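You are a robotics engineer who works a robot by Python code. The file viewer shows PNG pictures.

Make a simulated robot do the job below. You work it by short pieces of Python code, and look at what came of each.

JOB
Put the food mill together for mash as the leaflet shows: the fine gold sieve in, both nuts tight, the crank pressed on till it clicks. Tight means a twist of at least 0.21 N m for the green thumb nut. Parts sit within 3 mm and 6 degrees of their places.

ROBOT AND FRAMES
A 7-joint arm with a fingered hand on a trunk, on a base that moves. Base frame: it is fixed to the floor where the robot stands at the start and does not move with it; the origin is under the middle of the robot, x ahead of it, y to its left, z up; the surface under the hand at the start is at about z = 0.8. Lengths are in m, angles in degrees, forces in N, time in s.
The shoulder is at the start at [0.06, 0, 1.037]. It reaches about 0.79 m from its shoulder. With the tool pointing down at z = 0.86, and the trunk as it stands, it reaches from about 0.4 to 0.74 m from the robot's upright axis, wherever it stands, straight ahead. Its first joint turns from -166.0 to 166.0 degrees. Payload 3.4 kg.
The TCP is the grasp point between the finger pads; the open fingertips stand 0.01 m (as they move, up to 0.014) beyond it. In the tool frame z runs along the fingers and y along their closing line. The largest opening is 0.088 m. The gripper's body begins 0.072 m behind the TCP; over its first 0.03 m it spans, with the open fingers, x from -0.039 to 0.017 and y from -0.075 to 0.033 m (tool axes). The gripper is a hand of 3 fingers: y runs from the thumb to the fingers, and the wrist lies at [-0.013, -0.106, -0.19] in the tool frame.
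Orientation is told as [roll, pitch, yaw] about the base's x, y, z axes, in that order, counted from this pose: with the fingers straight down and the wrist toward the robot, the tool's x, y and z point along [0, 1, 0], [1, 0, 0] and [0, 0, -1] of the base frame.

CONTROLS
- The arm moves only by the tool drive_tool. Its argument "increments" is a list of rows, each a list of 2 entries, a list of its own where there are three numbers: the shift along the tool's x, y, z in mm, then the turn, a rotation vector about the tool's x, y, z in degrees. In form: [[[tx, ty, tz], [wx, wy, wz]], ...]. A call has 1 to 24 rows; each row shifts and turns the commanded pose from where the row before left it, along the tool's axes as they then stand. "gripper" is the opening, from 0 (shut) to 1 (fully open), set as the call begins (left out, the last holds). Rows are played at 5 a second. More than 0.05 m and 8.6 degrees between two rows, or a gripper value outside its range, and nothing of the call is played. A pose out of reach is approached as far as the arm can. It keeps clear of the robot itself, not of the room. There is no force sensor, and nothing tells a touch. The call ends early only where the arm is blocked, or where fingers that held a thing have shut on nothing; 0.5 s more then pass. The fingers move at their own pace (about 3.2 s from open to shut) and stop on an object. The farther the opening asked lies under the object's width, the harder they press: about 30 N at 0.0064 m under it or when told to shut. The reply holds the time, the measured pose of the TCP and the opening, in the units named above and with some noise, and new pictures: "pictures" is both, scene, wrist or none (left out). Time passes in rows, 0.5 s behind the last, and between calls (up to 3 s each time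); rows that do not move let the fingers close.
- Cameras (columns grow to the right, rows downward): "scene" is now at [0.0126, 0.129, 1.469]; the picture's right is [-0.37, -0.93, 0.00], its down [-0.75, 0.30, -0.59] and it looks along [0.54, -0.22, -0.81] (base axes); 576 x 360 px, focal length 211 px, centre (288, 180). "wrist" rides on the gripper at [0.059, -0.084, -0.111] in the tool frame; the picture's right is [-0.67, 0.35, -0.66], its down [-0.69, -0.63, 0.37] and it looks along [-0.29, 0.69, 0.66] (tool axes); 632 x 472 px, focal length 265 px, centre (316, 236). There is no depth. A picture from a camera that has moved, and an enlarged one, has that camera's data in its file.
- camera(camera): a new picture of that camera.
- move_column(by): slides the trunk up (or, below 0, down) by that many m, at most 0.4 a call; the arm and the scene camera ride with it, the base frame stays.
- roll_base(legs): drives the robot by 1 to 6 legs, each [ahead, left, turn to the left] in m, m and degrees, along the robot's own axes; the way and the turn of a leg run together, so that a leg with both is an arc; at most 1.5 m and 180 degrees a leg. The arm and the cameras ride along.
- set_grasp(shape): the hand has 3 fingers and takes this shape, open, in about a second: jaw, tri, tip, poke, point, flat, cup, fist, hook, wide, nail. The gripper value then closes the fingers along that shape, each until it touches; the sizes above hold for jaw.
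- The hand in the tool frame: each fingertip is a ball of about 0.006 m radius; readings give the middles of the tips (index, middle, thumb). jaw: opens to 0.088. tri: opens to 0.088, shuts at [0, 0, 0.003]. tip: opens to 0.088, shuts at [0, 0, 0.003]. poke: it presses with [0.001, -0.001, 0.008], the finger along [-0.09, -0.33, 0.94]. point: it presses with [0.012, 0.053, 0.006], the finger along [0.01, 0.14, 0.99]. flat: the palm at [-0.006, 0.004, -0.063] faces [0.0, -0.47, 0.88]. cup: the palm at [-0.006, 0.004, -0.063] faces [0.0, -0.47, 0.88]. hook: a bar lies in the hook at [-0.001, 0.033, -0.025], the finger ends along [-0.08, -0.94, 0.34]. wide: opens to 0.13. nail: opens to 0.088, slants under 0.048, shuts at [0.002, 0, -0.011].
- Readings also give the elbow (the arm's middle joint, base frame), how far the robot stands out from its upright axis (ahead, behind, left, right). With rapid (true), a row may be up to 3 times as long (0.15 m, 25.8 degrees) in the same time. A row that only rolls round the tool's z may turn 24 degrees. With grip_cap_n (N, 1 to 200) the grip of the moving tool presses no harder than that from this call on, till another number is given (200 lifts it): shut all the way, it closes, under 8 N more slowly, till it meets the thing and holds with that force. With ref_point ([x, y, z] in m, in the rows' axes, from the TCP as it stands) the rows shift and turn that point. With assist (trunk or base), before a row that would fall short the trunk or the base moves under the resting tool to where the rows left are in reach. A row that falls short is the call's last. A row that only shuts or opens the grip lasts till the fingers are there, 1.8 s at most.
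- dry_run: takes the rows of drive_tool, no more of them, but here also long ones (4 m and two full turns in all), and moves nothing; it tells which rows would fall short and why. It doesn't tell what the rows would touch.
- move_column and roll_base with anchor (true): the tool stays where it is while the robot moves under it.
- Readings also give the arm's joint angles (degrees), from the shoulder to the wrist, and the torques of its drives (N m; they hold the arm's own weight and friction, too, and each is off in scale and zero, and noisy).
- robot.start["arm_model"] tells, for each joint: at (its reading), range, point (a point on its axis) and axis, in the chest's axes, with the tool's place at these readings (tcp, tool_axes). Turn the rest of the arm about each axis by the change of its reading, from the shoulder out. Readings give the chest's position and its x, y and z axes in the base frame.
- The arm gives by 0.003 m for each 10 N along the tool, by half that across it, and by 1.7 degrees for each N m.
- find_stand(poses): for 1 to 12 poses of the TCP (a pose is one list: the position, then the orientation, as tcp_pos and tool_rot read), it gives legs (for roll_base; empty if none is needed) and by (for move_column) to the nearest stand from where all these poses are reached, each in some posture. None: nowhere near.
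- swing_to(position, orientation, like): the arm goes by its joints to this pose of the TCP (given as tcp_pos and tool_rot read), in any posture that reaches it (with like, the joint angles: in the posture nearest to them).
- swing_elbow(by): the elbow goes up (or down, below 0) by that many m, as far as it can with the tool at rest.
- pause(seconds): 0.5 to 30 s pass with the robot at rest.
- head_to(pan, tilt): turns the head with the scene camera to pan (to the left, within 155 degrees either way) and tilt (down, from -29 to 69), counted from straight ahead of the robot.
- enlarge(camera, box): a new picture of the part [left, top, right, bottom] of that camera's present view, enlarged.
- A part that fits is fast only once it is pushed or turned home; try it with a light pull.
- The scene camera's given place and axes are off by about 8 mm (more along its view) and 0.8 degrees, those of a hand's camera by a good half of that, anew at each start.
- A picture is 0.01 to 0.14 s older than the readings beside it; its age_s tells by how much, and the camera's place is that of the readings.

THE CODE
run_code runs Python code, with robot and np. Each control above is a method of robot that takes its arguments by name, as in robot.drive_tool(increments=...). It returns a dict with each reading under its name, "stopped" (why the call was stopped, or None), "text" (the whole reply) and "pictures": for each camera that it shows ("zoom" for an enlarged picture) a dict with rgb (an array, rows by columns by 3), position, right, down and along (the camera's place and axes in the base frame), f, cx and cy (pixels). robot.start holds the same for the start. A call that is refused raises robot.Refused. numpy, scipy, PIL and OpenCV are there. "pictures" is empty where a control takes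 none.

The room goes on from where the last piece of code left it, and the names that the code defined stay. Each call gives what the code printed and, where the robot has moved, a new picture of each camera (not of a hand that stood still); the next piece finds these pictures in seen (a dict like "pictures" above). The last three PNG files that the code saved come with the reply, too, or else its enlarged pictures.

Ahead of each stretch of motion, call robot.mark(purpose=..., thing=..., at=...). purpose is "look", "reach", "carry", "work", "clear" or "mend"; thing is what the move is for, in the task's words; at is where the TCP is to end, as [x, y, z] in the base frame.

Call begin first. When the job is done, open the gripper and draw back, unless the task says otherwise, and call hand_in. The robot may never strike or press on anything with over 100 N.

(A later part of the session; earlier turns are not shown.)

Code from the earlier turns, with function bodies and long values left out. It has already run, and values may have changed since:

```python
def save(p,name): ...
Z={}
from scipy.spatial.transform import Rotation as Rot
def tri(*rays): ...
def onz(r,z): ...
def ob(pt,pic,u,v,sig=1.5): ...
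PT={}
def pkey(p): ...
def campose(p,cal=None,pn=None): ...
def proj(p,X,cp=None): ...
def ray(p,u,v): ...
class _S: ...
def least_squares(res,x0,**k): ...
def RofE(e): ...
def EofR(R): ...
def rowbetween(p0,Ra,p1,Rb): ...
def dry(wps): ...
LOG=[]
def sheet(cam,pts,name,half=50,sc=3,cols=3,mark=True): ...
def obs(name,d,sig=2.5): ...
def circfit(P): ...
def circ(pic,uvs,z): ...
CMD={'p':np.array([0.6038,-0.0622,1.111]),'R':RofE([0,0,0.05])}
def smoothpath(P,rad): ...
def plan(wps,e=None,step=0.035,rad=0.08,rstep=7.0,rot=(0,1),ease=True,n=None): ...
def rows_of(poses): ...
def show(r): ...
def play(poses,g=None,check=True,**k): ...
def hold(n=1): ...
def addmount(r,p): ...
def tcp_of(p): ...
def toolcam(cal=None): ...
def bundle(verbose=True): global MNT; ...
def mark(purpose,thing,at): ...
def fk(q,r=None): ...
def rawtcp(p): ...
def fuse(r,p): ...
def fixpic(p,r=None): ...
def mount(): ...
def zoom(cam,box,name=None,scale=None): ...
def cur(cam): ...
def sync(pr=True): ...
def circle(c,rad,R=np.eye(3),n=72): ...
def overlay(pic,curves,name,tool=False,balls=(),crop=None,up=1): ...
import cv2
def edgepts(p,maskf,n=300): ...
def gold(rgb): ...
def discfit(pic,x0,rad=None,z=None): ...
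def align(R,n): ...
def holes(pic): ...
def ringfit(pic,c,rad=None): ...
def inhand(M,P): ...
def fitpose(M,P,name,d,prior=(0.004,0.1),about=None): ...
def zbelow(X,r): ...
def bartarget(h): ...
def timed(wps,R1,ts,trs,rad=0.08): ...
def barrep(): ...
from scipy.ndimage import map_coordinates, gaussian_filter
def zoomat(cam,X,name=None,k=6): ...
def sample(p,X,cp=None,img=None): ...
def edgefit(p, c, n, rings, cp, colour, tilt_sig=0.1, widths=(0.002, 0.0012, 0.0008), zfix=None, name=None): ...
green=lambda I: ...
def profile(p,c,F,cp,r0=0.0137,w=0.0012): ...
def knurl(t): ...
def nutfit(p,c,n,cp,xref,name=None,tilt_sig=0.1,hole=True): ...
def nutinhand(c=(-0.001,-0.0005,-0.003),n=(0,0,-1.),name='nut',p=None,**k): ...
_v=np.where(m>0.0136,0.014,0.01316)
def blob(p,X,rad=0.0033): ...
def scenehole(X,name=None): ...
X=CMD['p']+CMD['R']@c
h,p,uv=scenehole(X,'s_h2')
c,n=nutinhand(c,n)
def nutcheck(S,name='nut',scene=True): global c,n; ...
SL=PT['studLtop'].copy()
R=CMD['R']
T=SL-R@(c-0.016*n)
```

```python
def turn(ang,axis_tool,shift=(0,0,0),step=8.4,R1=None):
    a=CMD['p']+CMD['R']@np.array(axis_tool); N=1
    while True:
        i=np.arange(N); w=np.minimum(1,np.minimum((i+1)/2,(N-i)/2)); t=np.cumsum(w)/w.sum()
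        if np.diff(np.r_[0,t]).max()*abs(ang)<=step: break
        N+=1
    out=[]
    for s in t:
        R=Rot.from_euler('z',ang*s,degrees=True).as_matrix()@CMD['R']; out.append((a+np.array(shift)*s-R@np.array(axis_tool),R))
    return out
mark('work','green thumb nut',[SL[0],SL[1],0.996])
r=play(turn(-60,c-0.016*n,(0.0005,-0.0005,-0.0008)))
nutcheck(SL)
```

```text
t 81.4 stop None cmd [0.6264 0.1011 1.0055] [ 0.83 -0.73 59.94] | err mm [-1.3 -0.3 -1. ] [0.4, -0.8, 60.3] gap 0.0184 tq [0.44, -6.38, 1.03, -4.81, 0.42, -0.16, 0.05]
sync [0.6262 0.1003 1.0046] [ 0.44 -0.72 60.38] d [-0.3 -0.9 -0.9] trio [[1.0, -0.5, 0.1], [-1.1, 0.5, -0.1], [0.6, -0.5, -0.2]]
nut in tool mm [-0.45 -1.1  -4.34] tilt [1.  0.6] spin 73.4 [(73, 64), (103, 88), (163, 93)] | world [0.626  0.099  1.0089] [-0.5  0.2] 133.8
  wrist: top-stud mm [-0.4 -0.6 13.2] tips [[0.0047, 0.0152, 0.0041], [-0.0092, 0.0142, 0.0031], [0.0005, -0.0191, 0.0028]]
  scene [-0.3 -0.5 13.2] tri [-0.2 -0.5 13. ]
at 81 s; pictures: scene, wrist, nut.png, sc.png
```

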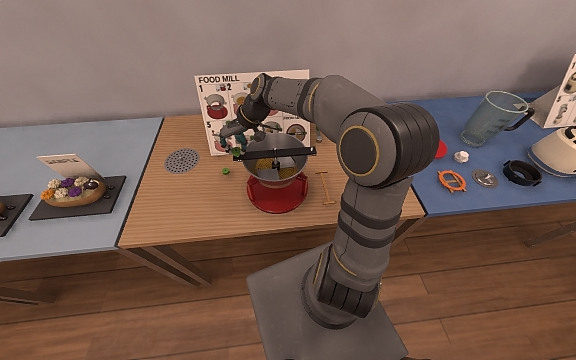

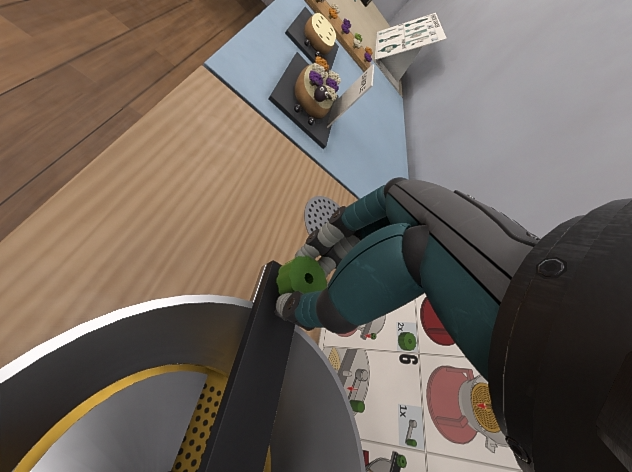

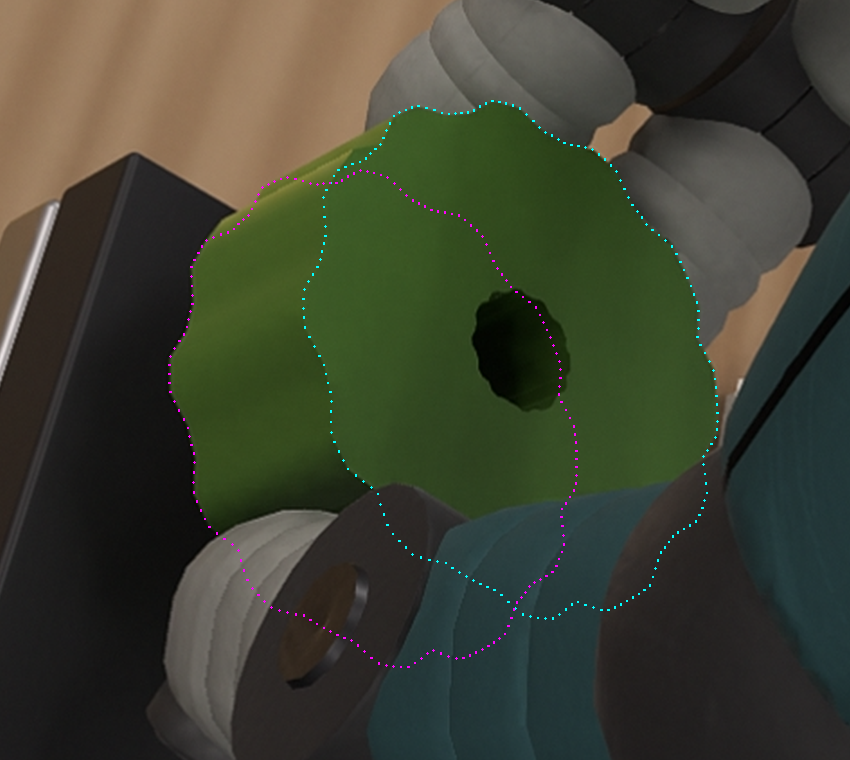

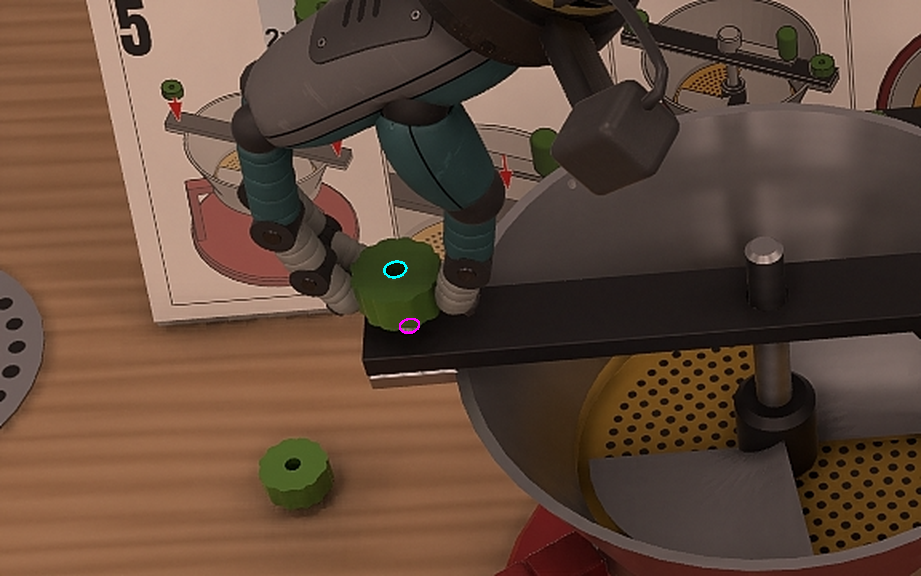

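```python
r=play(turn(-60,c-0.016*n,(0.0001,0.0004,-0.003)))
nutcheck(SL)
```

```text
t 83.9 stop None cmd [0.6274 0.1    1.0016] [ 0.44 -0.72  0.38] | err mm [ 0.4  1.  -0.4] [0.7, -0.5, 0.0] gap 0.0183 tq [-0.99, -5.08, 0.96, -5.05, 0.12, -0.5, 0.09]
sync [0.6275 0.1017 1.0013] [ 0.65 -0.53  0.14] d [ 0.1  1.6 -0.3] trio [[-0.3, 0.9, 0.1], [0.3, -0.7, -0.1], [0.3, -1.8, -0.0]]
nut in tool mm [-0.41 -0.9  -4.37] tilt [1.6 0.9] spin 73.0 [(73, 64), (103, 95), (163, 107)] | world [0.6265 0.1012 1.0056] [0.4 1. ] 73.1
  wrist: top-stud mm [ 0.2  1.6 10. ] tips [[0.0047, 0.0152, 0.0041], [-0.0093, 0.014, 0.0033], [0.0005, -0.0191, 0.0028]]
  scene [ 1.3  0.5 10. ] tri [1.8 0.6 8.7]
at 84 s; pictures: scene, wrist, nut.png, sc.png
```

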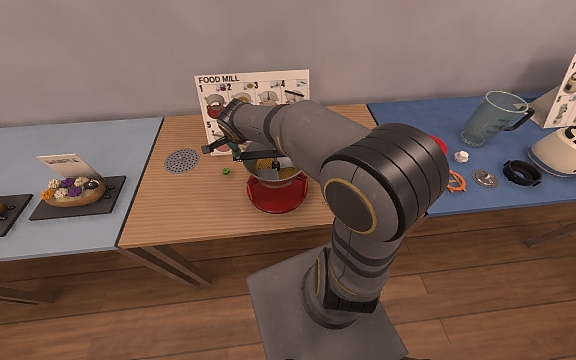

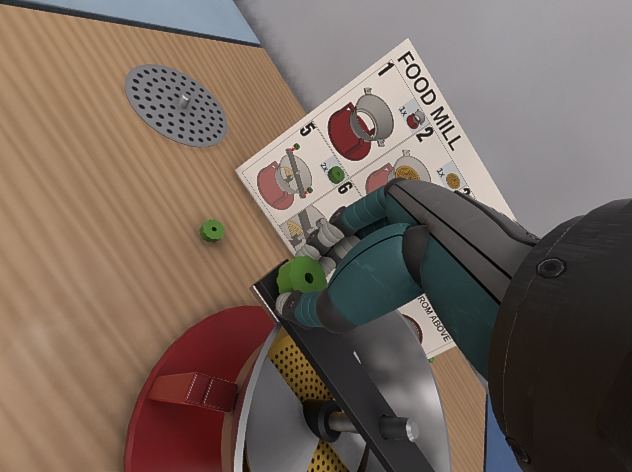

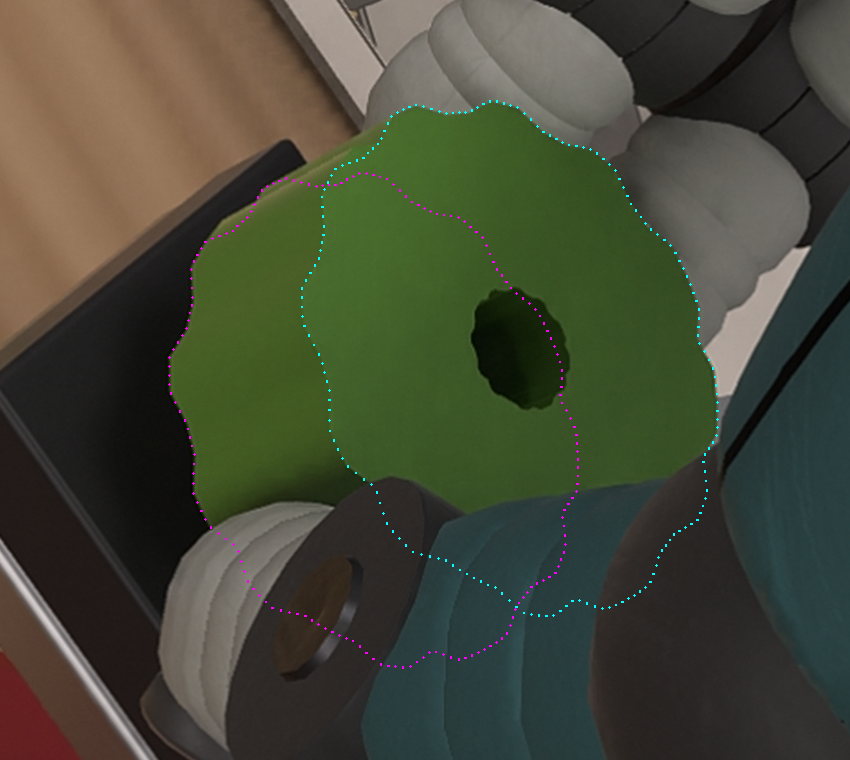

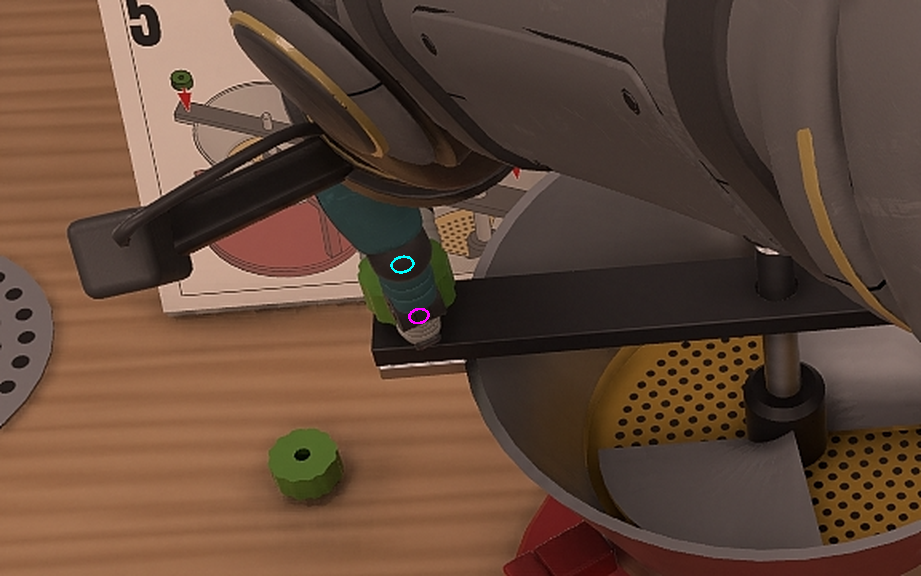

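```python
r=play(turn(-50,c-0.016*n,(-0.0002,-0.0009,-0.003)))
nutcheck(SL)
```

```text
t 85.7 stop None cmd [0.6275 0.0997 0.9983] [  0.65  -0.53 -49.86] | err mm [ 0.8 -0.3  1.6] [0.9, -0.8, -49.6] gap 0.0175 tq [-0.4, -5.74, 0.87, -4.18, -0.07, 0.08, 0.03]
sync [0.6274 0.0999 1.    ] [  0.88  -0.75 -49.42] d [-0.1  0.2  1.7] trio [[-1.0, 0.6, 0.0], [0.9, -0.5, -0.1], [0.5, -0.7, 0.2]]
nut in tool mm [-0.6  -0.57 -4.66] tilt [0.8 0.8] spin 73.7 [(74, 45), (104, 80), (164, 88)] | world [0.6264 0.0999 1.0046] [ 0.  -0.1] 24.2
  wrist: top-stud mm [0.1 0.3 8.9] tips [[0.0047, 0.0152, 0.0041], [-0.0095, 0.0145, 0.0046], [0.0004, -0.0181, 0.003]]
  scene [ 0.3 -0.   8.9] tri [0.2 0.1 8.9]
at 86 s; pictures: scene, wrist, nut.png, sc.png
```

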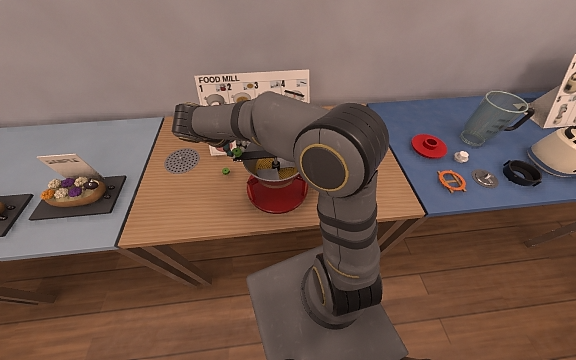

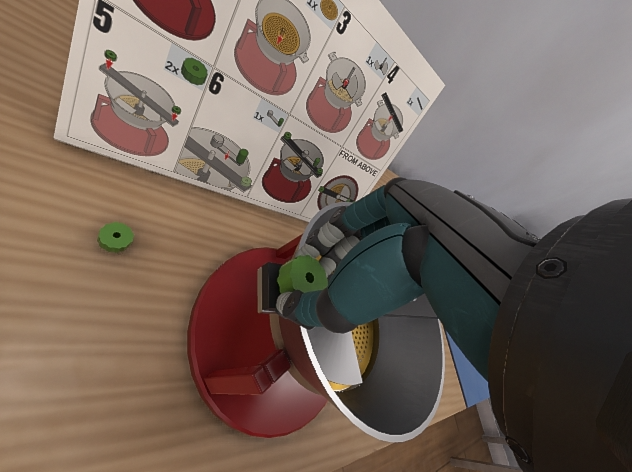

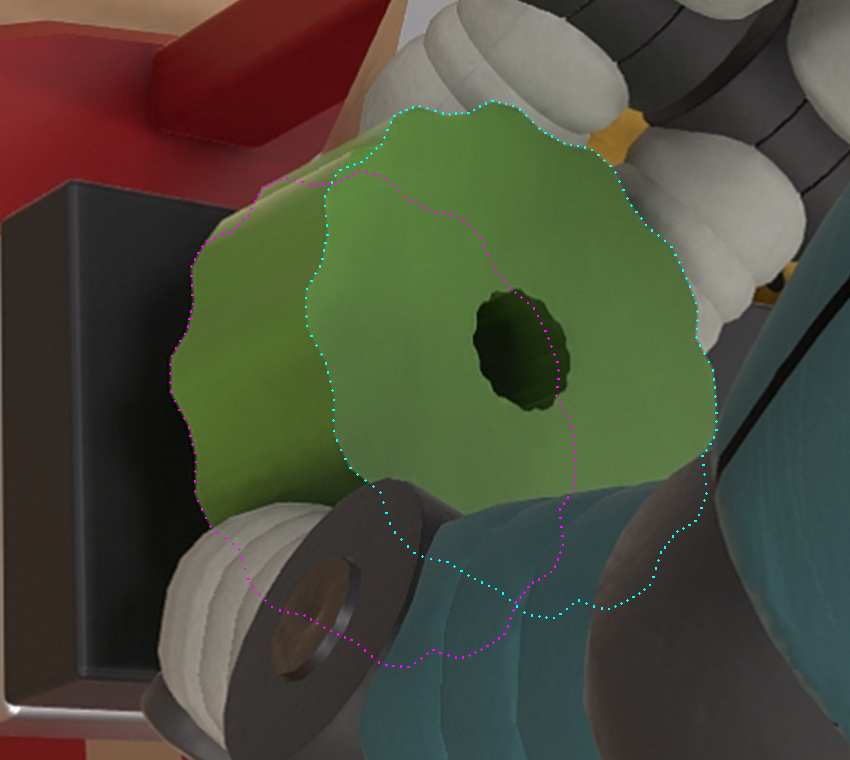

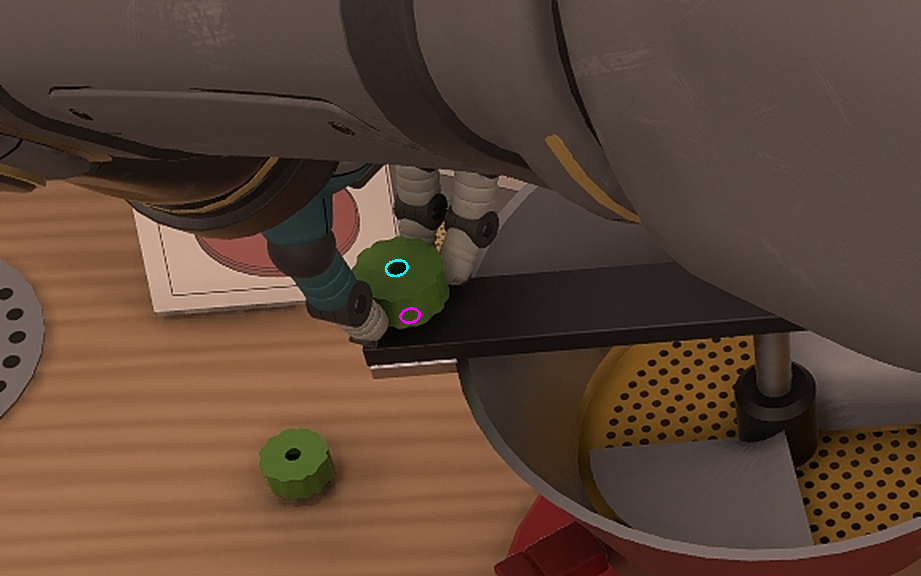

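```python
r=play(turn(-68,c-0.007*n,(0,0,-0.0003)))
nutcheck(SL); print(r['text'])
```

```text
t 88.3 stop None cmd [0.6267 0.0991 0.9997] [   0.88   -0.75 -117.42] | err mm [ 0.1 -1.6 -0.5] [1.0, -0.8, -117.8] gap 0.0171 tq [-0.23, -9.31, 0.95, -3.89, 0.11, 0.14, 0.05]
sync [0.6273 0.0984 0.9994] [   0.99   -0.77 -117.77] d [ 0.5 -0.7 -0.3] trio [[0.5, 1.0, 0.1], [-0.5, -0.9, -0.2], [0.1, -0.6, 0.4]]
nut in tool mm [-0.9  -0.92 -4.91] tilt [0.9 0.9] spin 75.1 [(75, 73), (105, 110), (195, 112)] | world [0.6269 0.0997 1.0043] [-0.1 -0.1] 317.3
  wrist: top-stud mm [0.5 0.1 8.6] tips [[0.0047, 0.0152, 0.0041], [-0.0095, 0.0145, 0.0046], [-0.0004, -0.0182, 0.0019]]
  scene [ 0.5 -0.   8.6] tri [0.5 0.  8.6]
time: 88.3
tcp_pos: [0.6268, 0.0975, 0.9992]
tool_rot: [1.0, -0.8, -117.8]
finger_gap: 0.0171
shape: jaw
fingertips: [[0.0047, 0.0152, 0.0041], [-0.0095, 0.0145, 0.0046], [-0.0004, -0.0182, 0.0019]]
joint angles: [-9.7, 43.2, 27.2, 59.8, -38.1, 113.4, 148.8]
joint torques: [-0.23, -9.31, 0.95, -3.89, 0.11, 0.14, 0.05]
elbow: [0.3969, 0.0397, 1.2056]
joints allow a turn about the tool's z of: [10.0, -120.0]
trunk travel left (down, up): [-0.51, 0.08]
robot x, y, heading: [0.1446, -0.0075, -0.1]
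stands out: [0.604, 0.268, 0.271, 0.247]
chest position: [0.1419, -0.0096, 1.0362]
chest axes: [[1.0, 0.0, 0.0003], [0.0, 1.0, -0.0008], [-0.0003, 0.0008, 1.0]]
head pan, tilt: [-22.0, 54.2]
at 88 s; pictures: scene, wrist, nut.png, sc.png
```

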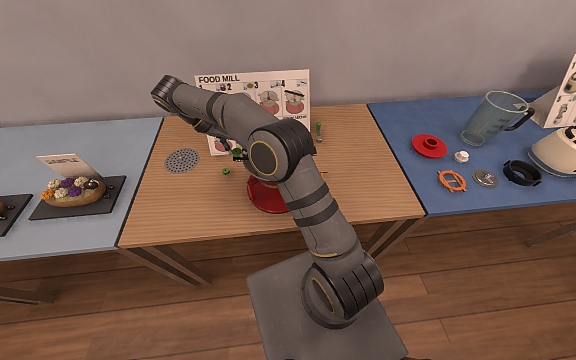

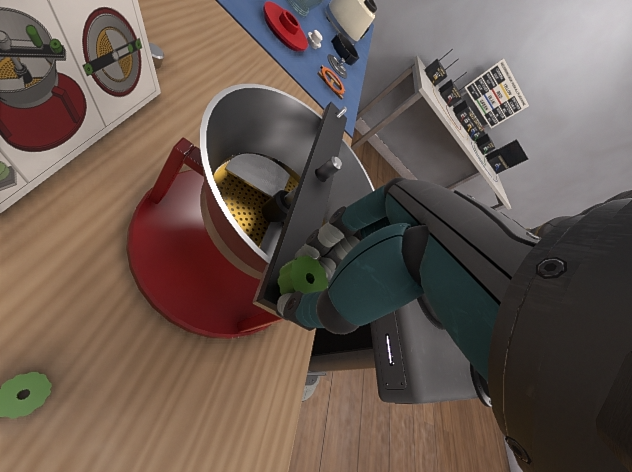

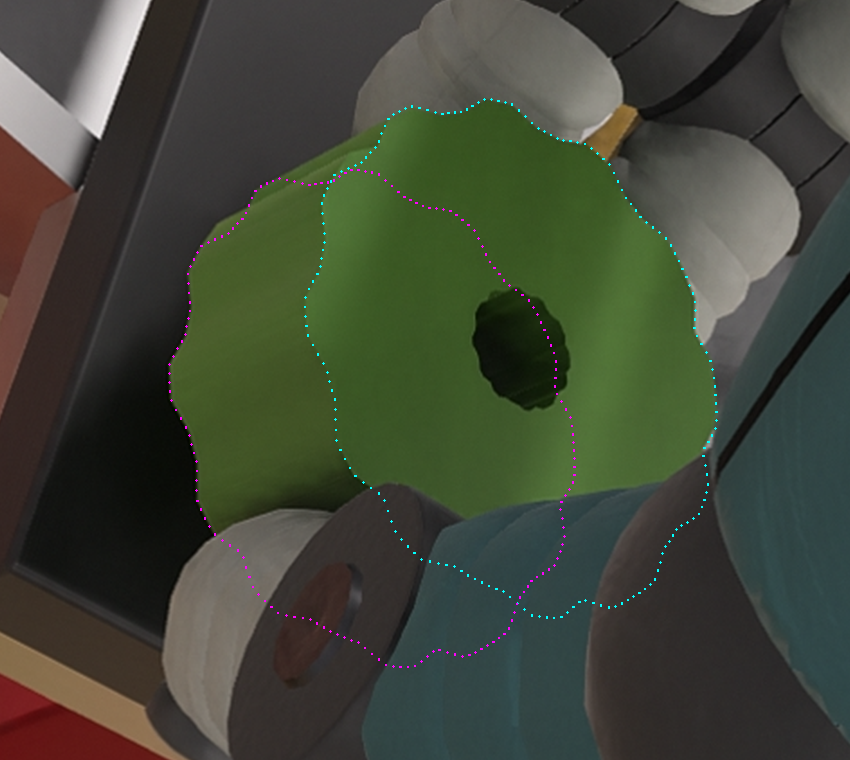

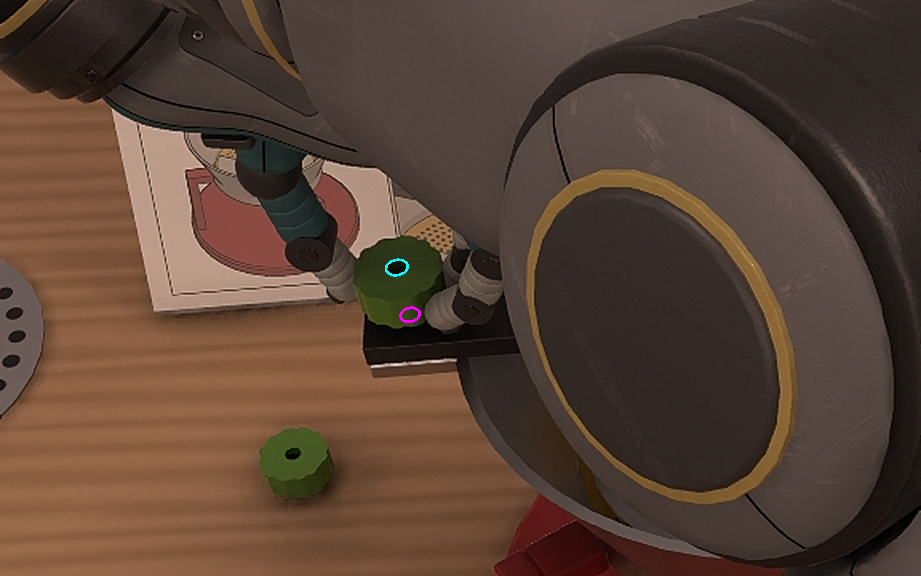

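```python
def nutheight(S,guess,ref='nutB'):
    X=S+[0,0,guess]; p=zoomat('scene',X+[0,-0.01,-0.02]); uv=blob(p,X); q=zoomat('scene',PT[ref]); duv=blob(q,PT[ref])-proj(q,PT[ref])
    o,d=ray(p,*(uv-duv)); z=zbelow(S,(o,d)); side=np.linalg.norm(onz((o,d),z)[:2]-S[:2]); print('  height over stud tip mm',round((z-S[2])*1e3,2),'side',round(side*1e3,2),'ref',np.round(duv,1)); return z-S[2]
nutheight(SL,0.0086)
REF=np.array([-0.0005,-0.0008,0.0])
def rollrows(ang,step):
    N=1
    while True:
        i=np.arange(N); w=np.minimum(1,np.minimum((i+1)/2.5,(N-i)/2.5)); a=w/w.sum()*ang
        if np.abs(a).max()<=step: return a
        N+=1
def playroll(pre,ang,step,g=None,**k):
    # pre: poses first; then a pure roll about the nut's axis (positive = clockwise from above)
    rows=[]; p,R=CMD['p'],CMD['R']
    for q,R1 in pre: rows.append(rowbetween(p+R@REF,R,q+R1@REF,R1)); p,R=q,R1
    a0=p+R@REF
    for a in rollrows(ang,step): rows.append([[0,0,0],[0,0,float(a)]]); R=R@Rot.from_euler('z',a,degrees=True).as_matrix()
    assert len(rows)<=24,len(rows)
    t=robot.dry_run(increments=rows)['text']; assert 'every row' in t,t
    if g is not None: k['gripper']=float(g)
    r=robot.drive_tool(increments=rows,ref_point=REF.tolist(),**k); CMD['p'],CMD['R']=a0-R@REF,R; LOG.append(r); show(r)
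    if r['stopped'] or 'short' in r['text']: print(r['text']); raise RuntimeError('stopped')
    return r
CMD['p'][2]-=0.0012   # the command lies this much under the measured pose (light push)
y0=EofR(CMD['R'])[2]; R=RofE([0,0,y0]); T=SL+[0,0,0.0086-0.0025]-R@REF
r=playroll(hold(2)+[(T,R)],-(125-y0),16,g=0.44)
sync(); h=nutheight(SL,0.0086); c,n=nutinhand(CMD['R'].T@(SL+[0,0,h]-CMD['p']))
```

```text
height over stud tip mm 9.07 side 0.28 ref [-0.7  0.1]
t 93.9 stop None cmd [0.6255 0.1    1.0018] [  0.   0. 125.] | err mm [-0.4  0.1  0.7] [0.2, -0.3, 124.8] gap 0.0367 tq [-0.23, -9.97, 2.24, -4.54, 0.32, 0.32, -0.02]
sync [0.6259 0.0994 1.0024] [  0.17  -0.25 124.86] d [ 0.4 -0.6  0.6] trio [[0.6, -0.6, 0.4], [-0.8, 0.7, 0.1], [0.2, -0.1, -0.2]]
  height over stud tip mm 9.03 side 0.21 ref [-0.8  0.2]
nut in tool mm [-0.53 -0.67 -2.43] tilt [0.1 0.3] spin 192.5 [(193, 120), (133, 174), (103, 179)] | world [0.6268 0.0991 1.0048] [-0.   0.1] 317.4
at 94 s; pictures: scene, wrist, nut.png
```

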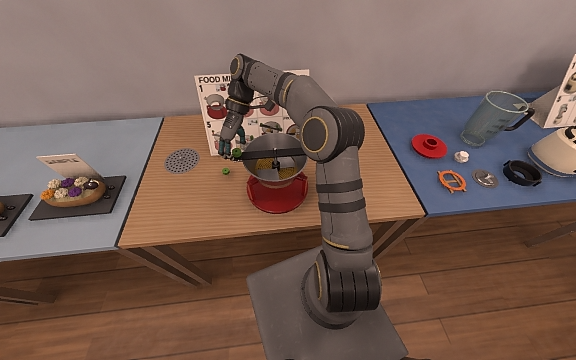

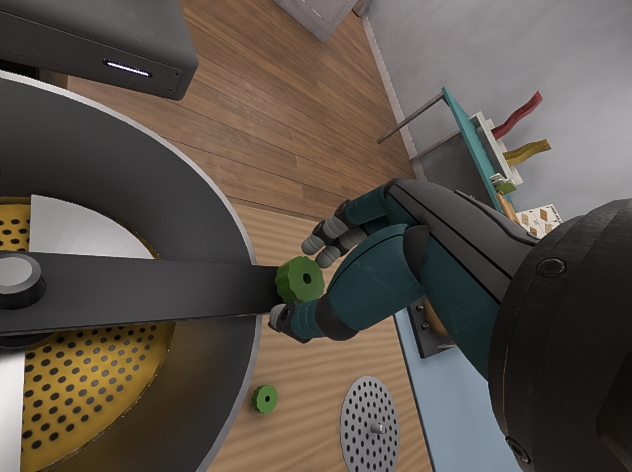

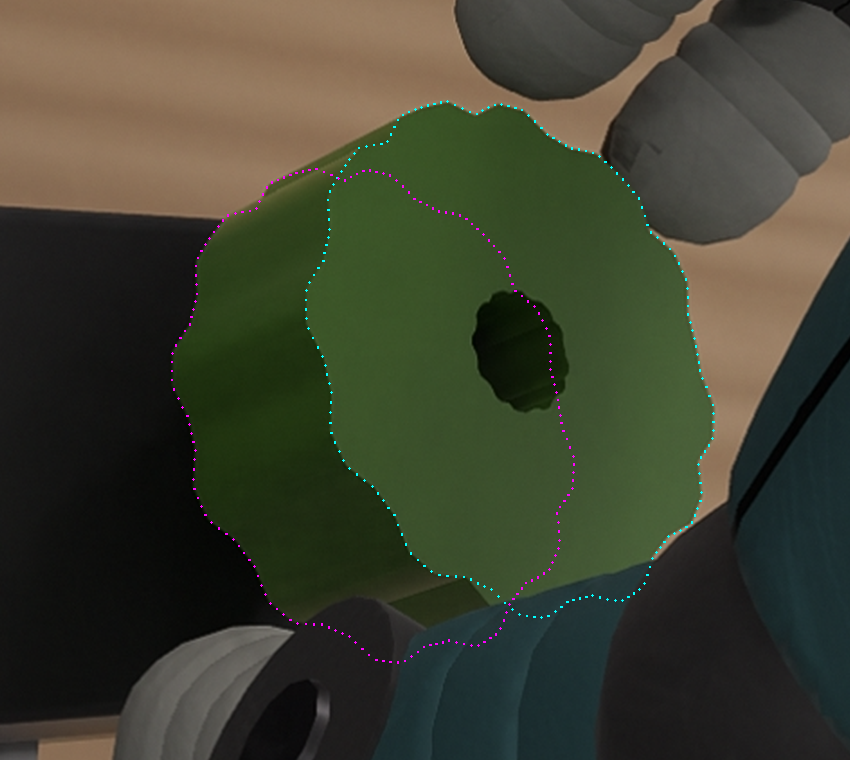

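```python
r=playroll(hold(4)+[(CMD['p']-[0,0,0.0008],CMD['R'])],240,15,g=0.0,grip_cap_n=12)
sync(); h=nutheight(SL,h-0.001); c,n=nutinhand(c); print(r['fingertips'])
```

```text
t 99.9 stop None cmd [0.6269 0.0981 1.0016] [  -0.3    -0.02 -115.14] | err mm [-0.9  0.   0. ] [-0.2, -0.2, -115.1] gap 0.0171 tq [-1.35, -10.7, 1.71, -4.72, 0.36, 0.42, -0.01]
sync [0.6262 0.0986 1.0013] [  -0.23   -0.2  -115.1 ] d [-0.7  0.5 -0.3] trio [[0.1, 0.6, -0.3], [-0.2, -0.5, 0.3], [0.8, -0.9, -0.3]]
  height over stud tip mm 8.53 side 0.21 ref [-0.8  0.2]
nut in tool mm [-0.76 -0.92 -2.68] tilt [-0.2  0.2] spin 194.6 [(195, 59), (135, 128), (105, 145)] | world [0.6259 0.0997 1.004 ] [-0. -0.] 79.5
[[0.0059, 0.0156, 0.0034], [-0.0101, 0.0135, 0.0031], [-0.0002, -0.0183, 0.0038]]
at 100 s; pictures: scene, wrist, nut.png
```

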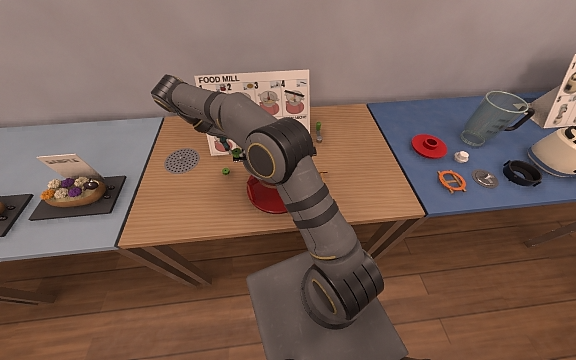

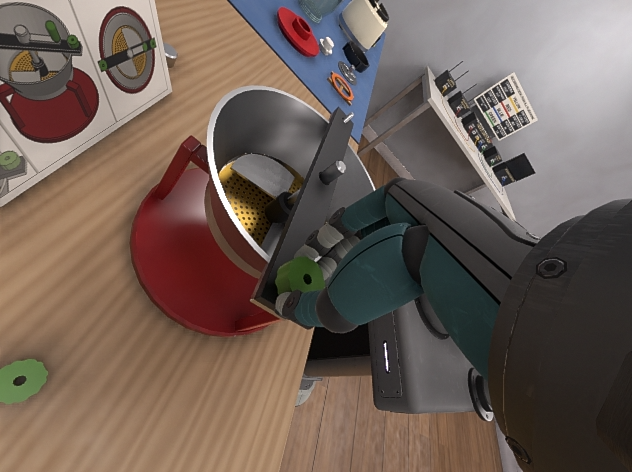

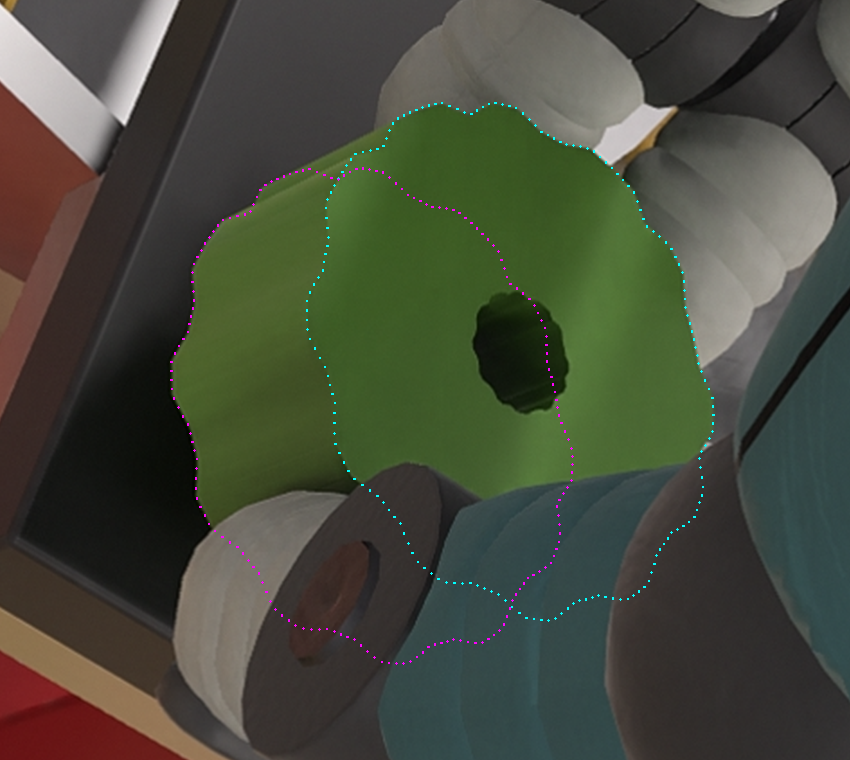

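```python
SPIN=[None]
def nutspin(c0,name=None):
    p=zoomat('wrist',CMD['p']+CMD['R']@(np.array(c0)+[0,0,0.006]),'w_n'+str(len(LOG)))
    c,n,s,alt=nutfit(p,np.array(c0,float),np.array([0,0,-1.]),toolcam(),np.array([0,1.,0]),name=name,tilt_sig=0.01,hole=False)
    w=(s+EofR(CMD['R'])[2])%360
    print('  nut in tool',np.round(c*1e3,1),'spin',round(s,1),alt,'world spin',round(w,1),'z',round((CMD['p']+CMD['R']@c)[2],4)); return c,s,w
def back(S,h,ytop):
    y0=EofR(CMD['R'])[2]; y0=y0-360 if y0>ytop+1 else y0; R=RofE([0,0,y0]); T=S+[0,0,h-0.003]-R@REF
    playroll(hold(2)+[(T,R)],-(ytop-y0),19,g=0.44); sync(False)
    return nutspin(CMD['R'].T@(S+[0,0,h]-CMD['p']))
def stroke(S,h,c,ang,cap=12,ref='nutB',step=17):
    d=CMD['R']@(c-(REF+[0,0,-0.0025])); assert np.linalg.norm(d)<0.003,d
    T=CMD['p']+0.7*d; R=CMD['R']
    playroll([(T,R)]*4+[(T-[0,0,0.0007],R)],ang,step,g=0.0,grip_cap_n=cap); sync(False)
    return nutspin(REF+[0,0,-0.0027],'nut')
HIST=[(317.4,9.05),(79.5,8.53)]
for i in range(2):
    c,s0,w0=back(SL,h,145)
    c,s1,w1=stroke(SL,h,c,EofR(CMD['R'])[2]+115); h=nutheight(SL,h-0.0007); HIST.append((w1,h*1e3))
    slip=(s1-s0+180)%360-180; print('slip',slip)
    if abs(slip)>6: break
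```

```text
t 105.5 stop None cmd [0.6254 0.0997 1.0012] [  0.   0. 145.] | err mm [0.6 0.6 1.2] [-0.1, -0.1, 145.0] gap 0.0375 tq [0.06, -11.63, 2.09, -4.15, 0.33, 0.31, 0.06]
  nut in tool [ 0.3 -0.6 -2.1] spin 294.4 [(294, 122), (84, 235), (354, 247)] world spin 79.5 z 1.0039
t 111.5 stop None cmd [0.6267 0.0986 1.0008] [  -0.07    0.08 -115.  ] | err mm [-1.1 -0.5 -1.7] [-0.1, 0.1, -114.7] gap 0.0208 tq [1.1, -11.19, 0.25, -4.58, -0.51, 0.11, 0.12]
  nut in tool [-0.2 -1.1 -3.6] spin 294.7 [(295, 81), (55, 129), (355, 152)] world spin 180.0 z 1.003
  height over stud tip mm 7.78 side 0.19 ref [-0.6  0.1]
slip 0.30301056348076827
t 117.0 stop None cmd [0.6254 0.0997 1.0005] [  0.   0. 145.] | err mm [-1.8 -0.9 -0.5] [0.0, -0.1, 144.6] gap 0.0378 tq [-0.21, -10.86, 2.14, -4.31, 0.25, 0.4, 0.0]
  nut in tool [-1.9  0.  -2.7] spin 35.2 [(35, 151), (335, 225), (95, 277)] world spin 179.8 z 1.0027
t 122.0 stop None cmd [0.6259 0.0983 0.9994] [  -0.04   -0.   -115.  ] | err mm [ 0.2 -0.6  0.2] [0.0, -0.2, -114.9] gap 0.0201 tq [-1.29, -11.16, 1.8, -5.21, 0.21, 0.29, 0.01]
  nut in tool [-0.2 -1.  -2.7] spin 39.5 [(39, 77), (279, 157), (339, 164)] world spin 284.5 z 1.0017
  height over stud tip mm 7.02 side 0.16 ref [-0.9  0.2]
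slip 4.257945647082408
at 122 s; pictures: scene, wrist, nut.png
```

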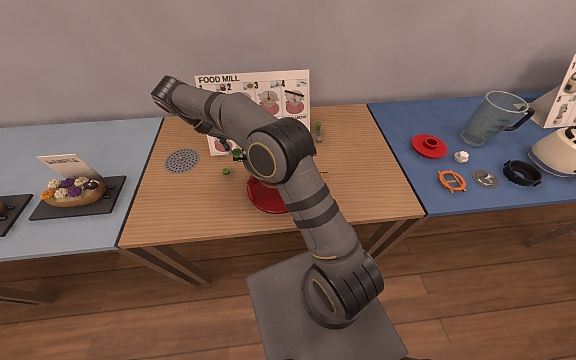

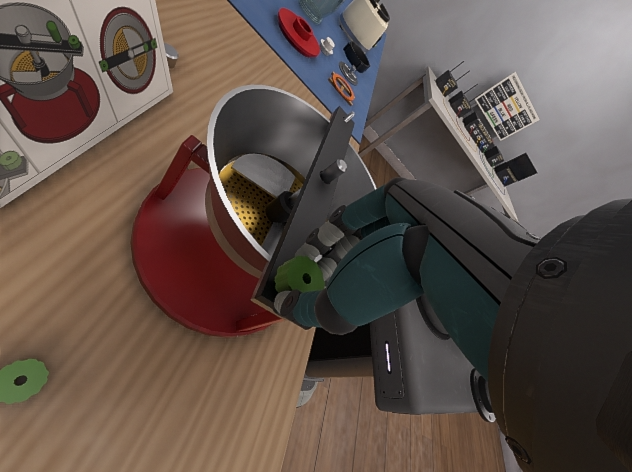

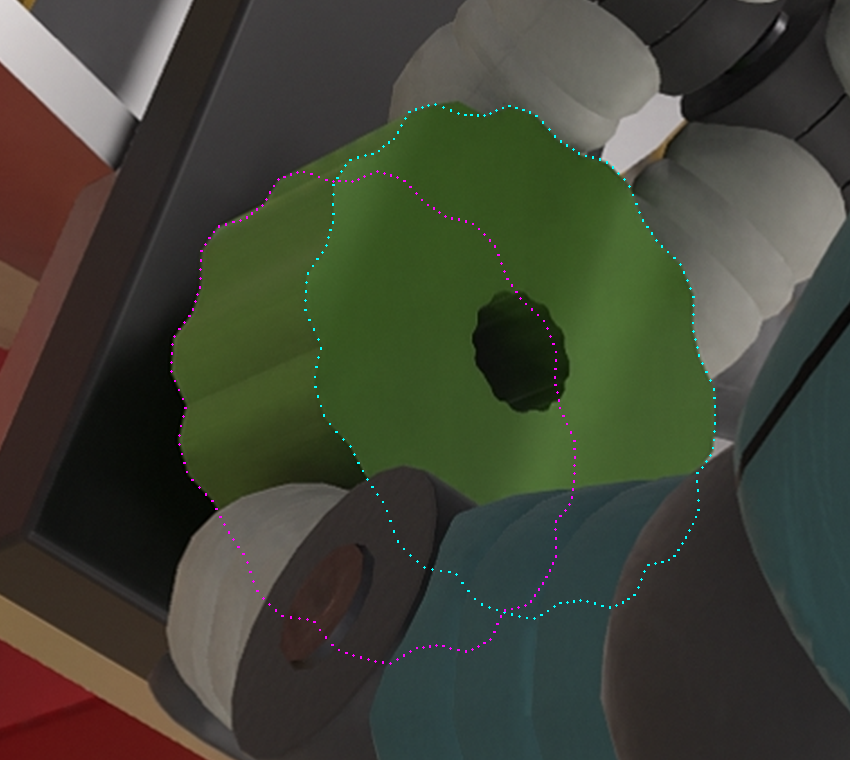

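```python
_v[1]=0.014
for i in range(3):
    c,s0,w0=back(SL,h,145)
    c,s1,w1=stroke(SL,h,c,EofR(CMD['R'])[2]+115); h=nutheight(SL,h-0.0007); HIST.append((w1,h*1e3))
    slip=(s1-s0+180)%360-180; print('slip',slip)
    if abs(slip)>8: break
```

```text
t 127.7 stop None cmd [0.6254 0.0997 0.9997] [  0.   0. 145.] | err mm [0.5 1.6 0.8] [-0.2, -0.1, 145.1] gap 0.0376 tq [-0.2, -10.89, 2.32, -4.3, 0.34, 0.41, 0.06]
  nut in tool [ 0.4 -0.9 -1.8] spin 139.6 [(140, 103), (290, 219), (50, 229)] world spin 284.6 z 1.002
t 133.8 stop None cmd [0.6275 0.0995 0.999 ] [  -0.09    0.16 -115.  ] | err mm [-1.1 -1.3  1.1] [0.1, 0.0, -114.9] gap 0.0182 tq [-1.3, -10.84, 1.54, -5.35, 0.08, -0.35, 0.06]
  nut in tool [-0.4 -1.6 -2.1] spin 138.5 [(138, 59), (49, 114), (289, 130)] world spin 23.6 z 1.0018
  height over stud tip mm 6.18 side 0.24 ref [-0.7 -0.1]
slip -1.0539356658724444
t 139.1 stop None cmd [0.6254 0.0997 0.9989] [  0.   0. 145.] | err mm [ 0.2  1.  -1.5] [-0.1, -0.3, 144.9] gap 0.0394 tq [-0.09, -11.03, 2.45, -3.95, 0.27, 0.35, -0.03]
  nut in tool [-0.  -1.1 -3.1] spin 238.8 [(239, 125), (119, 244), (329, 255)] world spin 23.7 z 1.0015
t 145.4 stop None cmd [0.6274 0.099  0.9981] [  -0.22    0.16 -115.  ] | err mm [-1.  -0.9  0.5] [0.0, 0.0, -115.2] gap 0.0185 tq [-1.32, -10.52, 1.72, -5.13, 0.13, -0.3, 0.02]
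  nut in tool [-0.5 -1.2 -2.6] spin 240.1 [(240, 64), (120, 152), (90, 158)] world spin 124.9 z 1.0013
  height over stud tip mm 5.44 side 0.18 ref [-0.7 -0. ]
slip 1.296451100102331
t 150.9 stop None cmd [0.6254 0.0997 0.9981] [  0.   0. 145.] | err mm [ 1.   0.  -0.7] [0.1, -0.1, 145.1] gap 0.0386 tq [-0.17, -10.84, 2.18, -4.12, 0.27, 0.39, -0.03]
  nut in tool [-0.1 -0.4 -3.3] spin 339.6 [(340, 89), (130, 202), (190, 219)] world spin 124.8 z 1.0006
t 157.0 stop None cmd [0.6274 0.0981 0.9972] [  -0.11   -0.06 -115.  ] | err mm [ 2.2 -2.5  0.6] [0.9, -0.3, -115.0] gap 0.0104 tq [-4.99, -9.96, 4.66, -3.21, 2.36, 0.97, -0.28]
  nut in tool [-4.5 -3.5  0. ] spin 65.0 [(65, 21), (5, 21), (96, 23)] world spin 310.1 z 0.9977
  height over stud tip mm -1.54 side 1.54 ref [-0.6  0.1]
slip 85.40498963294368
at 157 s; pictures: scene, wrist, nut.png
```

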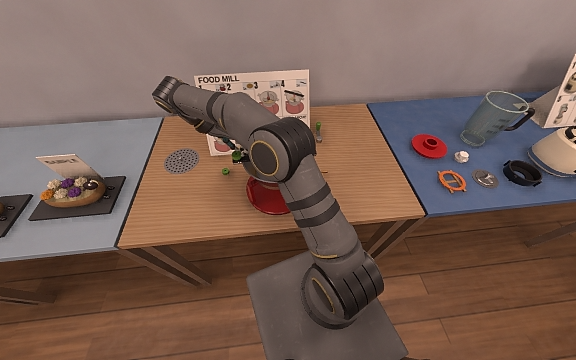

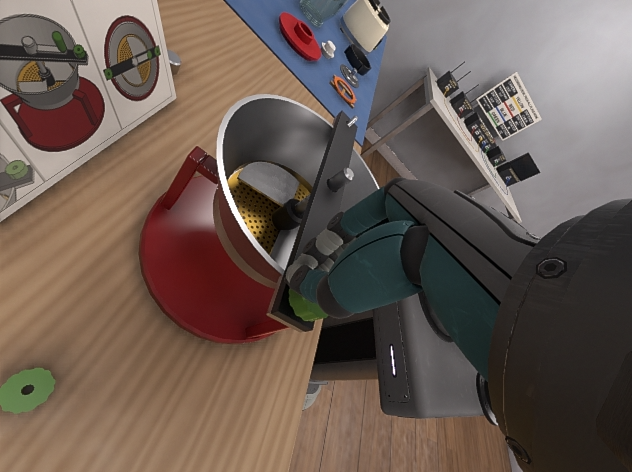

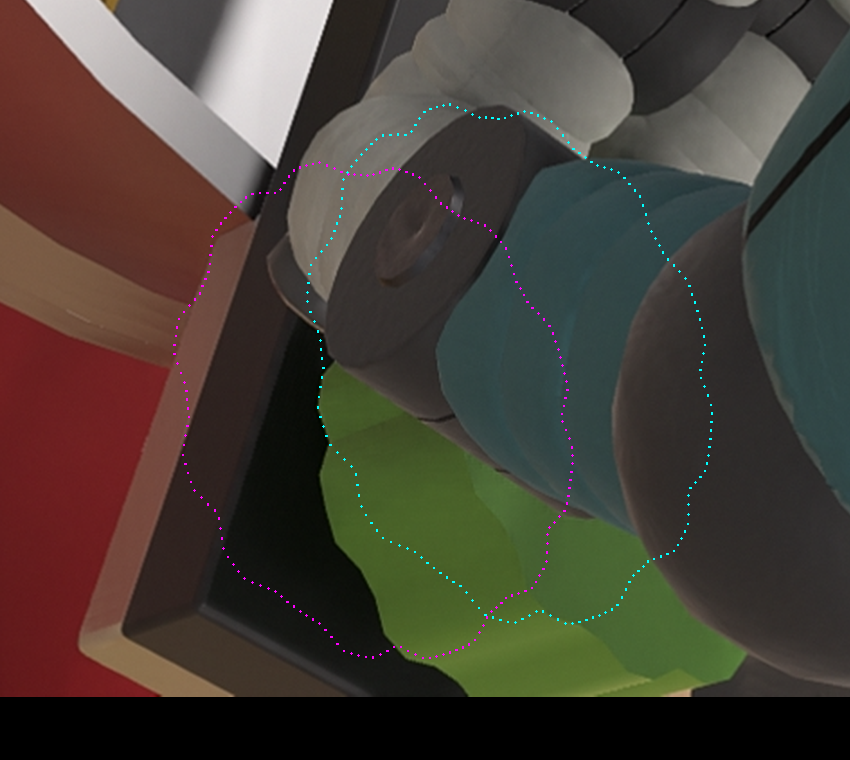

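```python
print(LOG[-1]['text'])
zoom('scene',[205,128,301,188],'s_x1')
overlay('s_x1',[circle(SL+[0,0,0.005],0.0137),PT['tabLcorner']],'s_x1')
sheet('wrist',['shaft','studRtop','nutA','tabLcorner'],'w31',half=150,sc=1)
zoom('scene',[232,170,312,220],'s_x2')
```

```text
time: 157.0
tcp_pos: [0.6296, 0.0956, 0.9978]
tool_rot: [0.9, -0.3, -115.0]
finger_gap: 0.0104
shape: jaw
fingertips: [[0.0038, 0.0049, 0.0009], [-0.0089, 0.0144, 0.0044], [0.0052, -0.0024, -0.0005]]
joint angles: [-10.0, 41.7, 25.6, 62.0, -38.0, 110.8, 146.0]
joint torques: [-4.99, -9.96, 4.66, -3.21, 2.36, 0.97, -0.28]
elbow: [0.3932, 0.0379, 1.2124]
joints allow a turn about the tool's z of: [10.0, -110.0]
trunk travel left (down, up): [-0.51, 0.08]
robot x, y, heading: [0.1446, -0.0077, -0.1]
stands out: [0.603, 0.268, 0.267, 0.247]
chest position: [0.1436, -0.011, 1.0371]
chest axes: [[1.0, -0.0002, -0.001], [0.0002, 1.0, 0.0005], [0.001, -0.0005, 1.0]]
head pan, tilt: [-22.0, 54.2]
w31 shaft [149.6 150.4]
w31 studRtop [449.9 150.4]
w31 nutA [749.9 149.8]
w31 tabLcorner [150.  449.9]
at 157 s; pictures: s_x1.png, w31.png, s_x2.png
```

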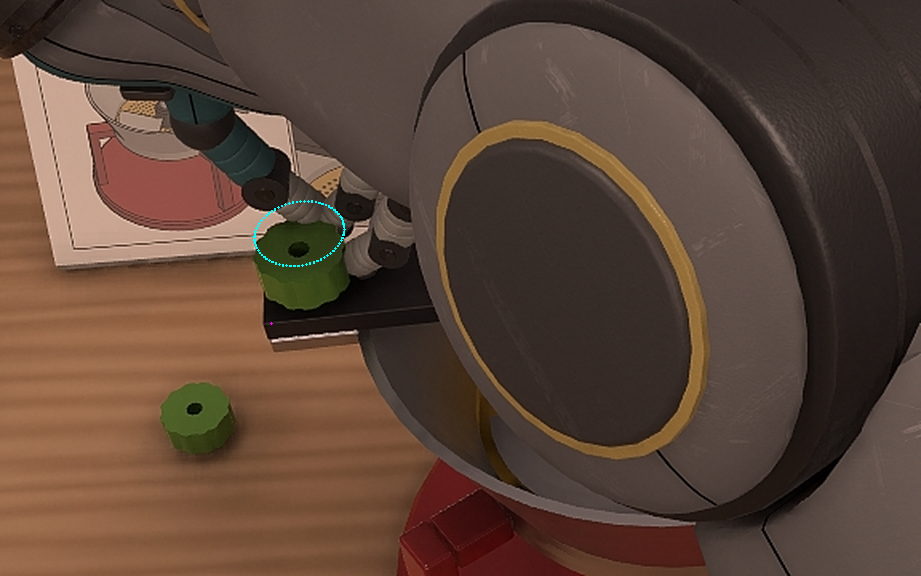

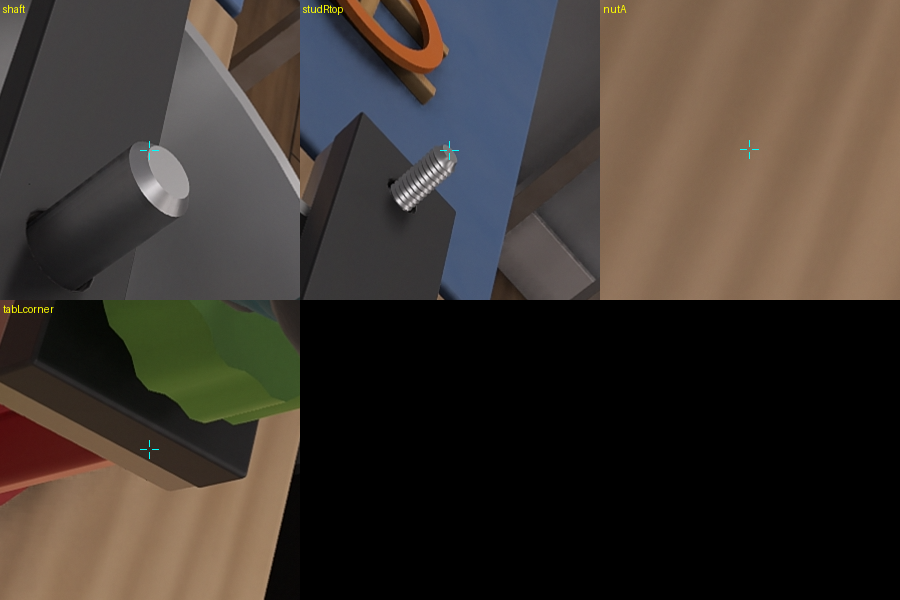

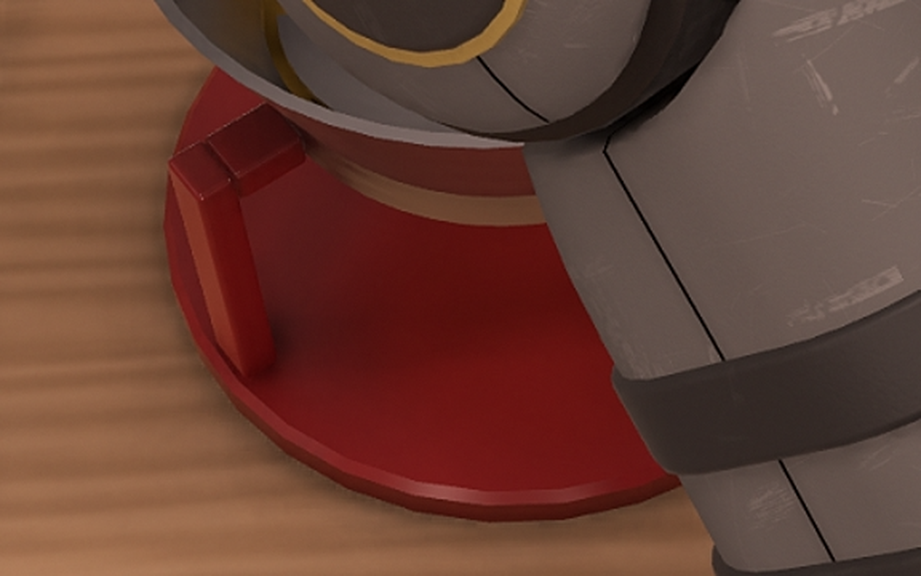

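```python
S2=onz(ray('s_x1',299,249),SL[2]+0.005); S2[2]=SL[2]; print(S2)
mark('mend','green thumb nut',S2+[0,0,0.002])
p=CMD['p']; R=CMD['R']; tx=R[:,0]
r=play([(p+tx*a,R) for a in (0.004,0.008,0.010,0.010,0.010)],g=0.5); sync(); print(r['fingertips'])
hh,pp,uv=scenehole(S2+[0,0,0.005],'s_x3'); print(hh); S2[:2]=hh[:2]
R=RofE([0,0,EofR(CMD['R'])[2]+8]); T=S2+[0,0,0.003]-R@REF
r=playroll([((T+CMD['p'])/2,RofE([0,0,EofR(CMD['R'])[2]+3])),(T,R)],-57,14); sync()
c,s0,w0=nutspin(CMD['R'].T@(S2+[0,0,0.005]-CMD['p']),'nut')
zoom('scene',[205,128,301,188],'s_x4')
zoom('wrist',[230,220,370,340],'w_x4')
```

```text
[0.62   0.1014 0.9957]
t 158.1 stop None cmd [0.6392 0.0905 0.9979] [   0.85   -0.24 -114.92] | err mm [-2.6  4.8 -0.6] [-0.1, 0.1, -115.0] gap 0.0439 tq [-0.19, -10.8, 0.98, -4.61, -0.33, 0.47, -0.03]
sync [0.6367 0.0957 0.9973] [  -0.09    0.14 -114.99] d [-2.5  5.2 -0.6] trio [[0.2, 0.5, 0.0], [-0.1, -0.4, -0.0], [-0.4, -0.6, 0.3]]
[[0.0044, 0.0293, 0.0025], [-0.0095, 0.0285, 0.0029], [0.0002, -0.0301, 0.002]]
[0.6201 0.1015 1.0007]
t 160.3 stop None cmd [0.621  0.1012 0.9987] [  0.     0.   -49.99] | err mm [-1.3 -1.2  0.3] [-0.2, -0.1, -50.0] gap 0.044 tq [0.29, -7.57, 0.93, -4.63, -0.39, 0.02, -0.02]
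sync [0.6197 0.1012 0.9997] [ -0.17  -0.04 -49.97] d [-1.4  0.   1.1] trio [[-0.1, 1.2, 0.7], [0.0, -1.2, -0.7], [0.7, 0.2, -0.0]]
  nut in tool [ 0.8 -0.4 -1.8] spin 57.8 [(58, 46), (148, 193), (268, 207)] world spin 7.9 z 1.0015
at 160 s; pictures: scene, wrist, nut.png, s_x4.png, w_x4.png
```

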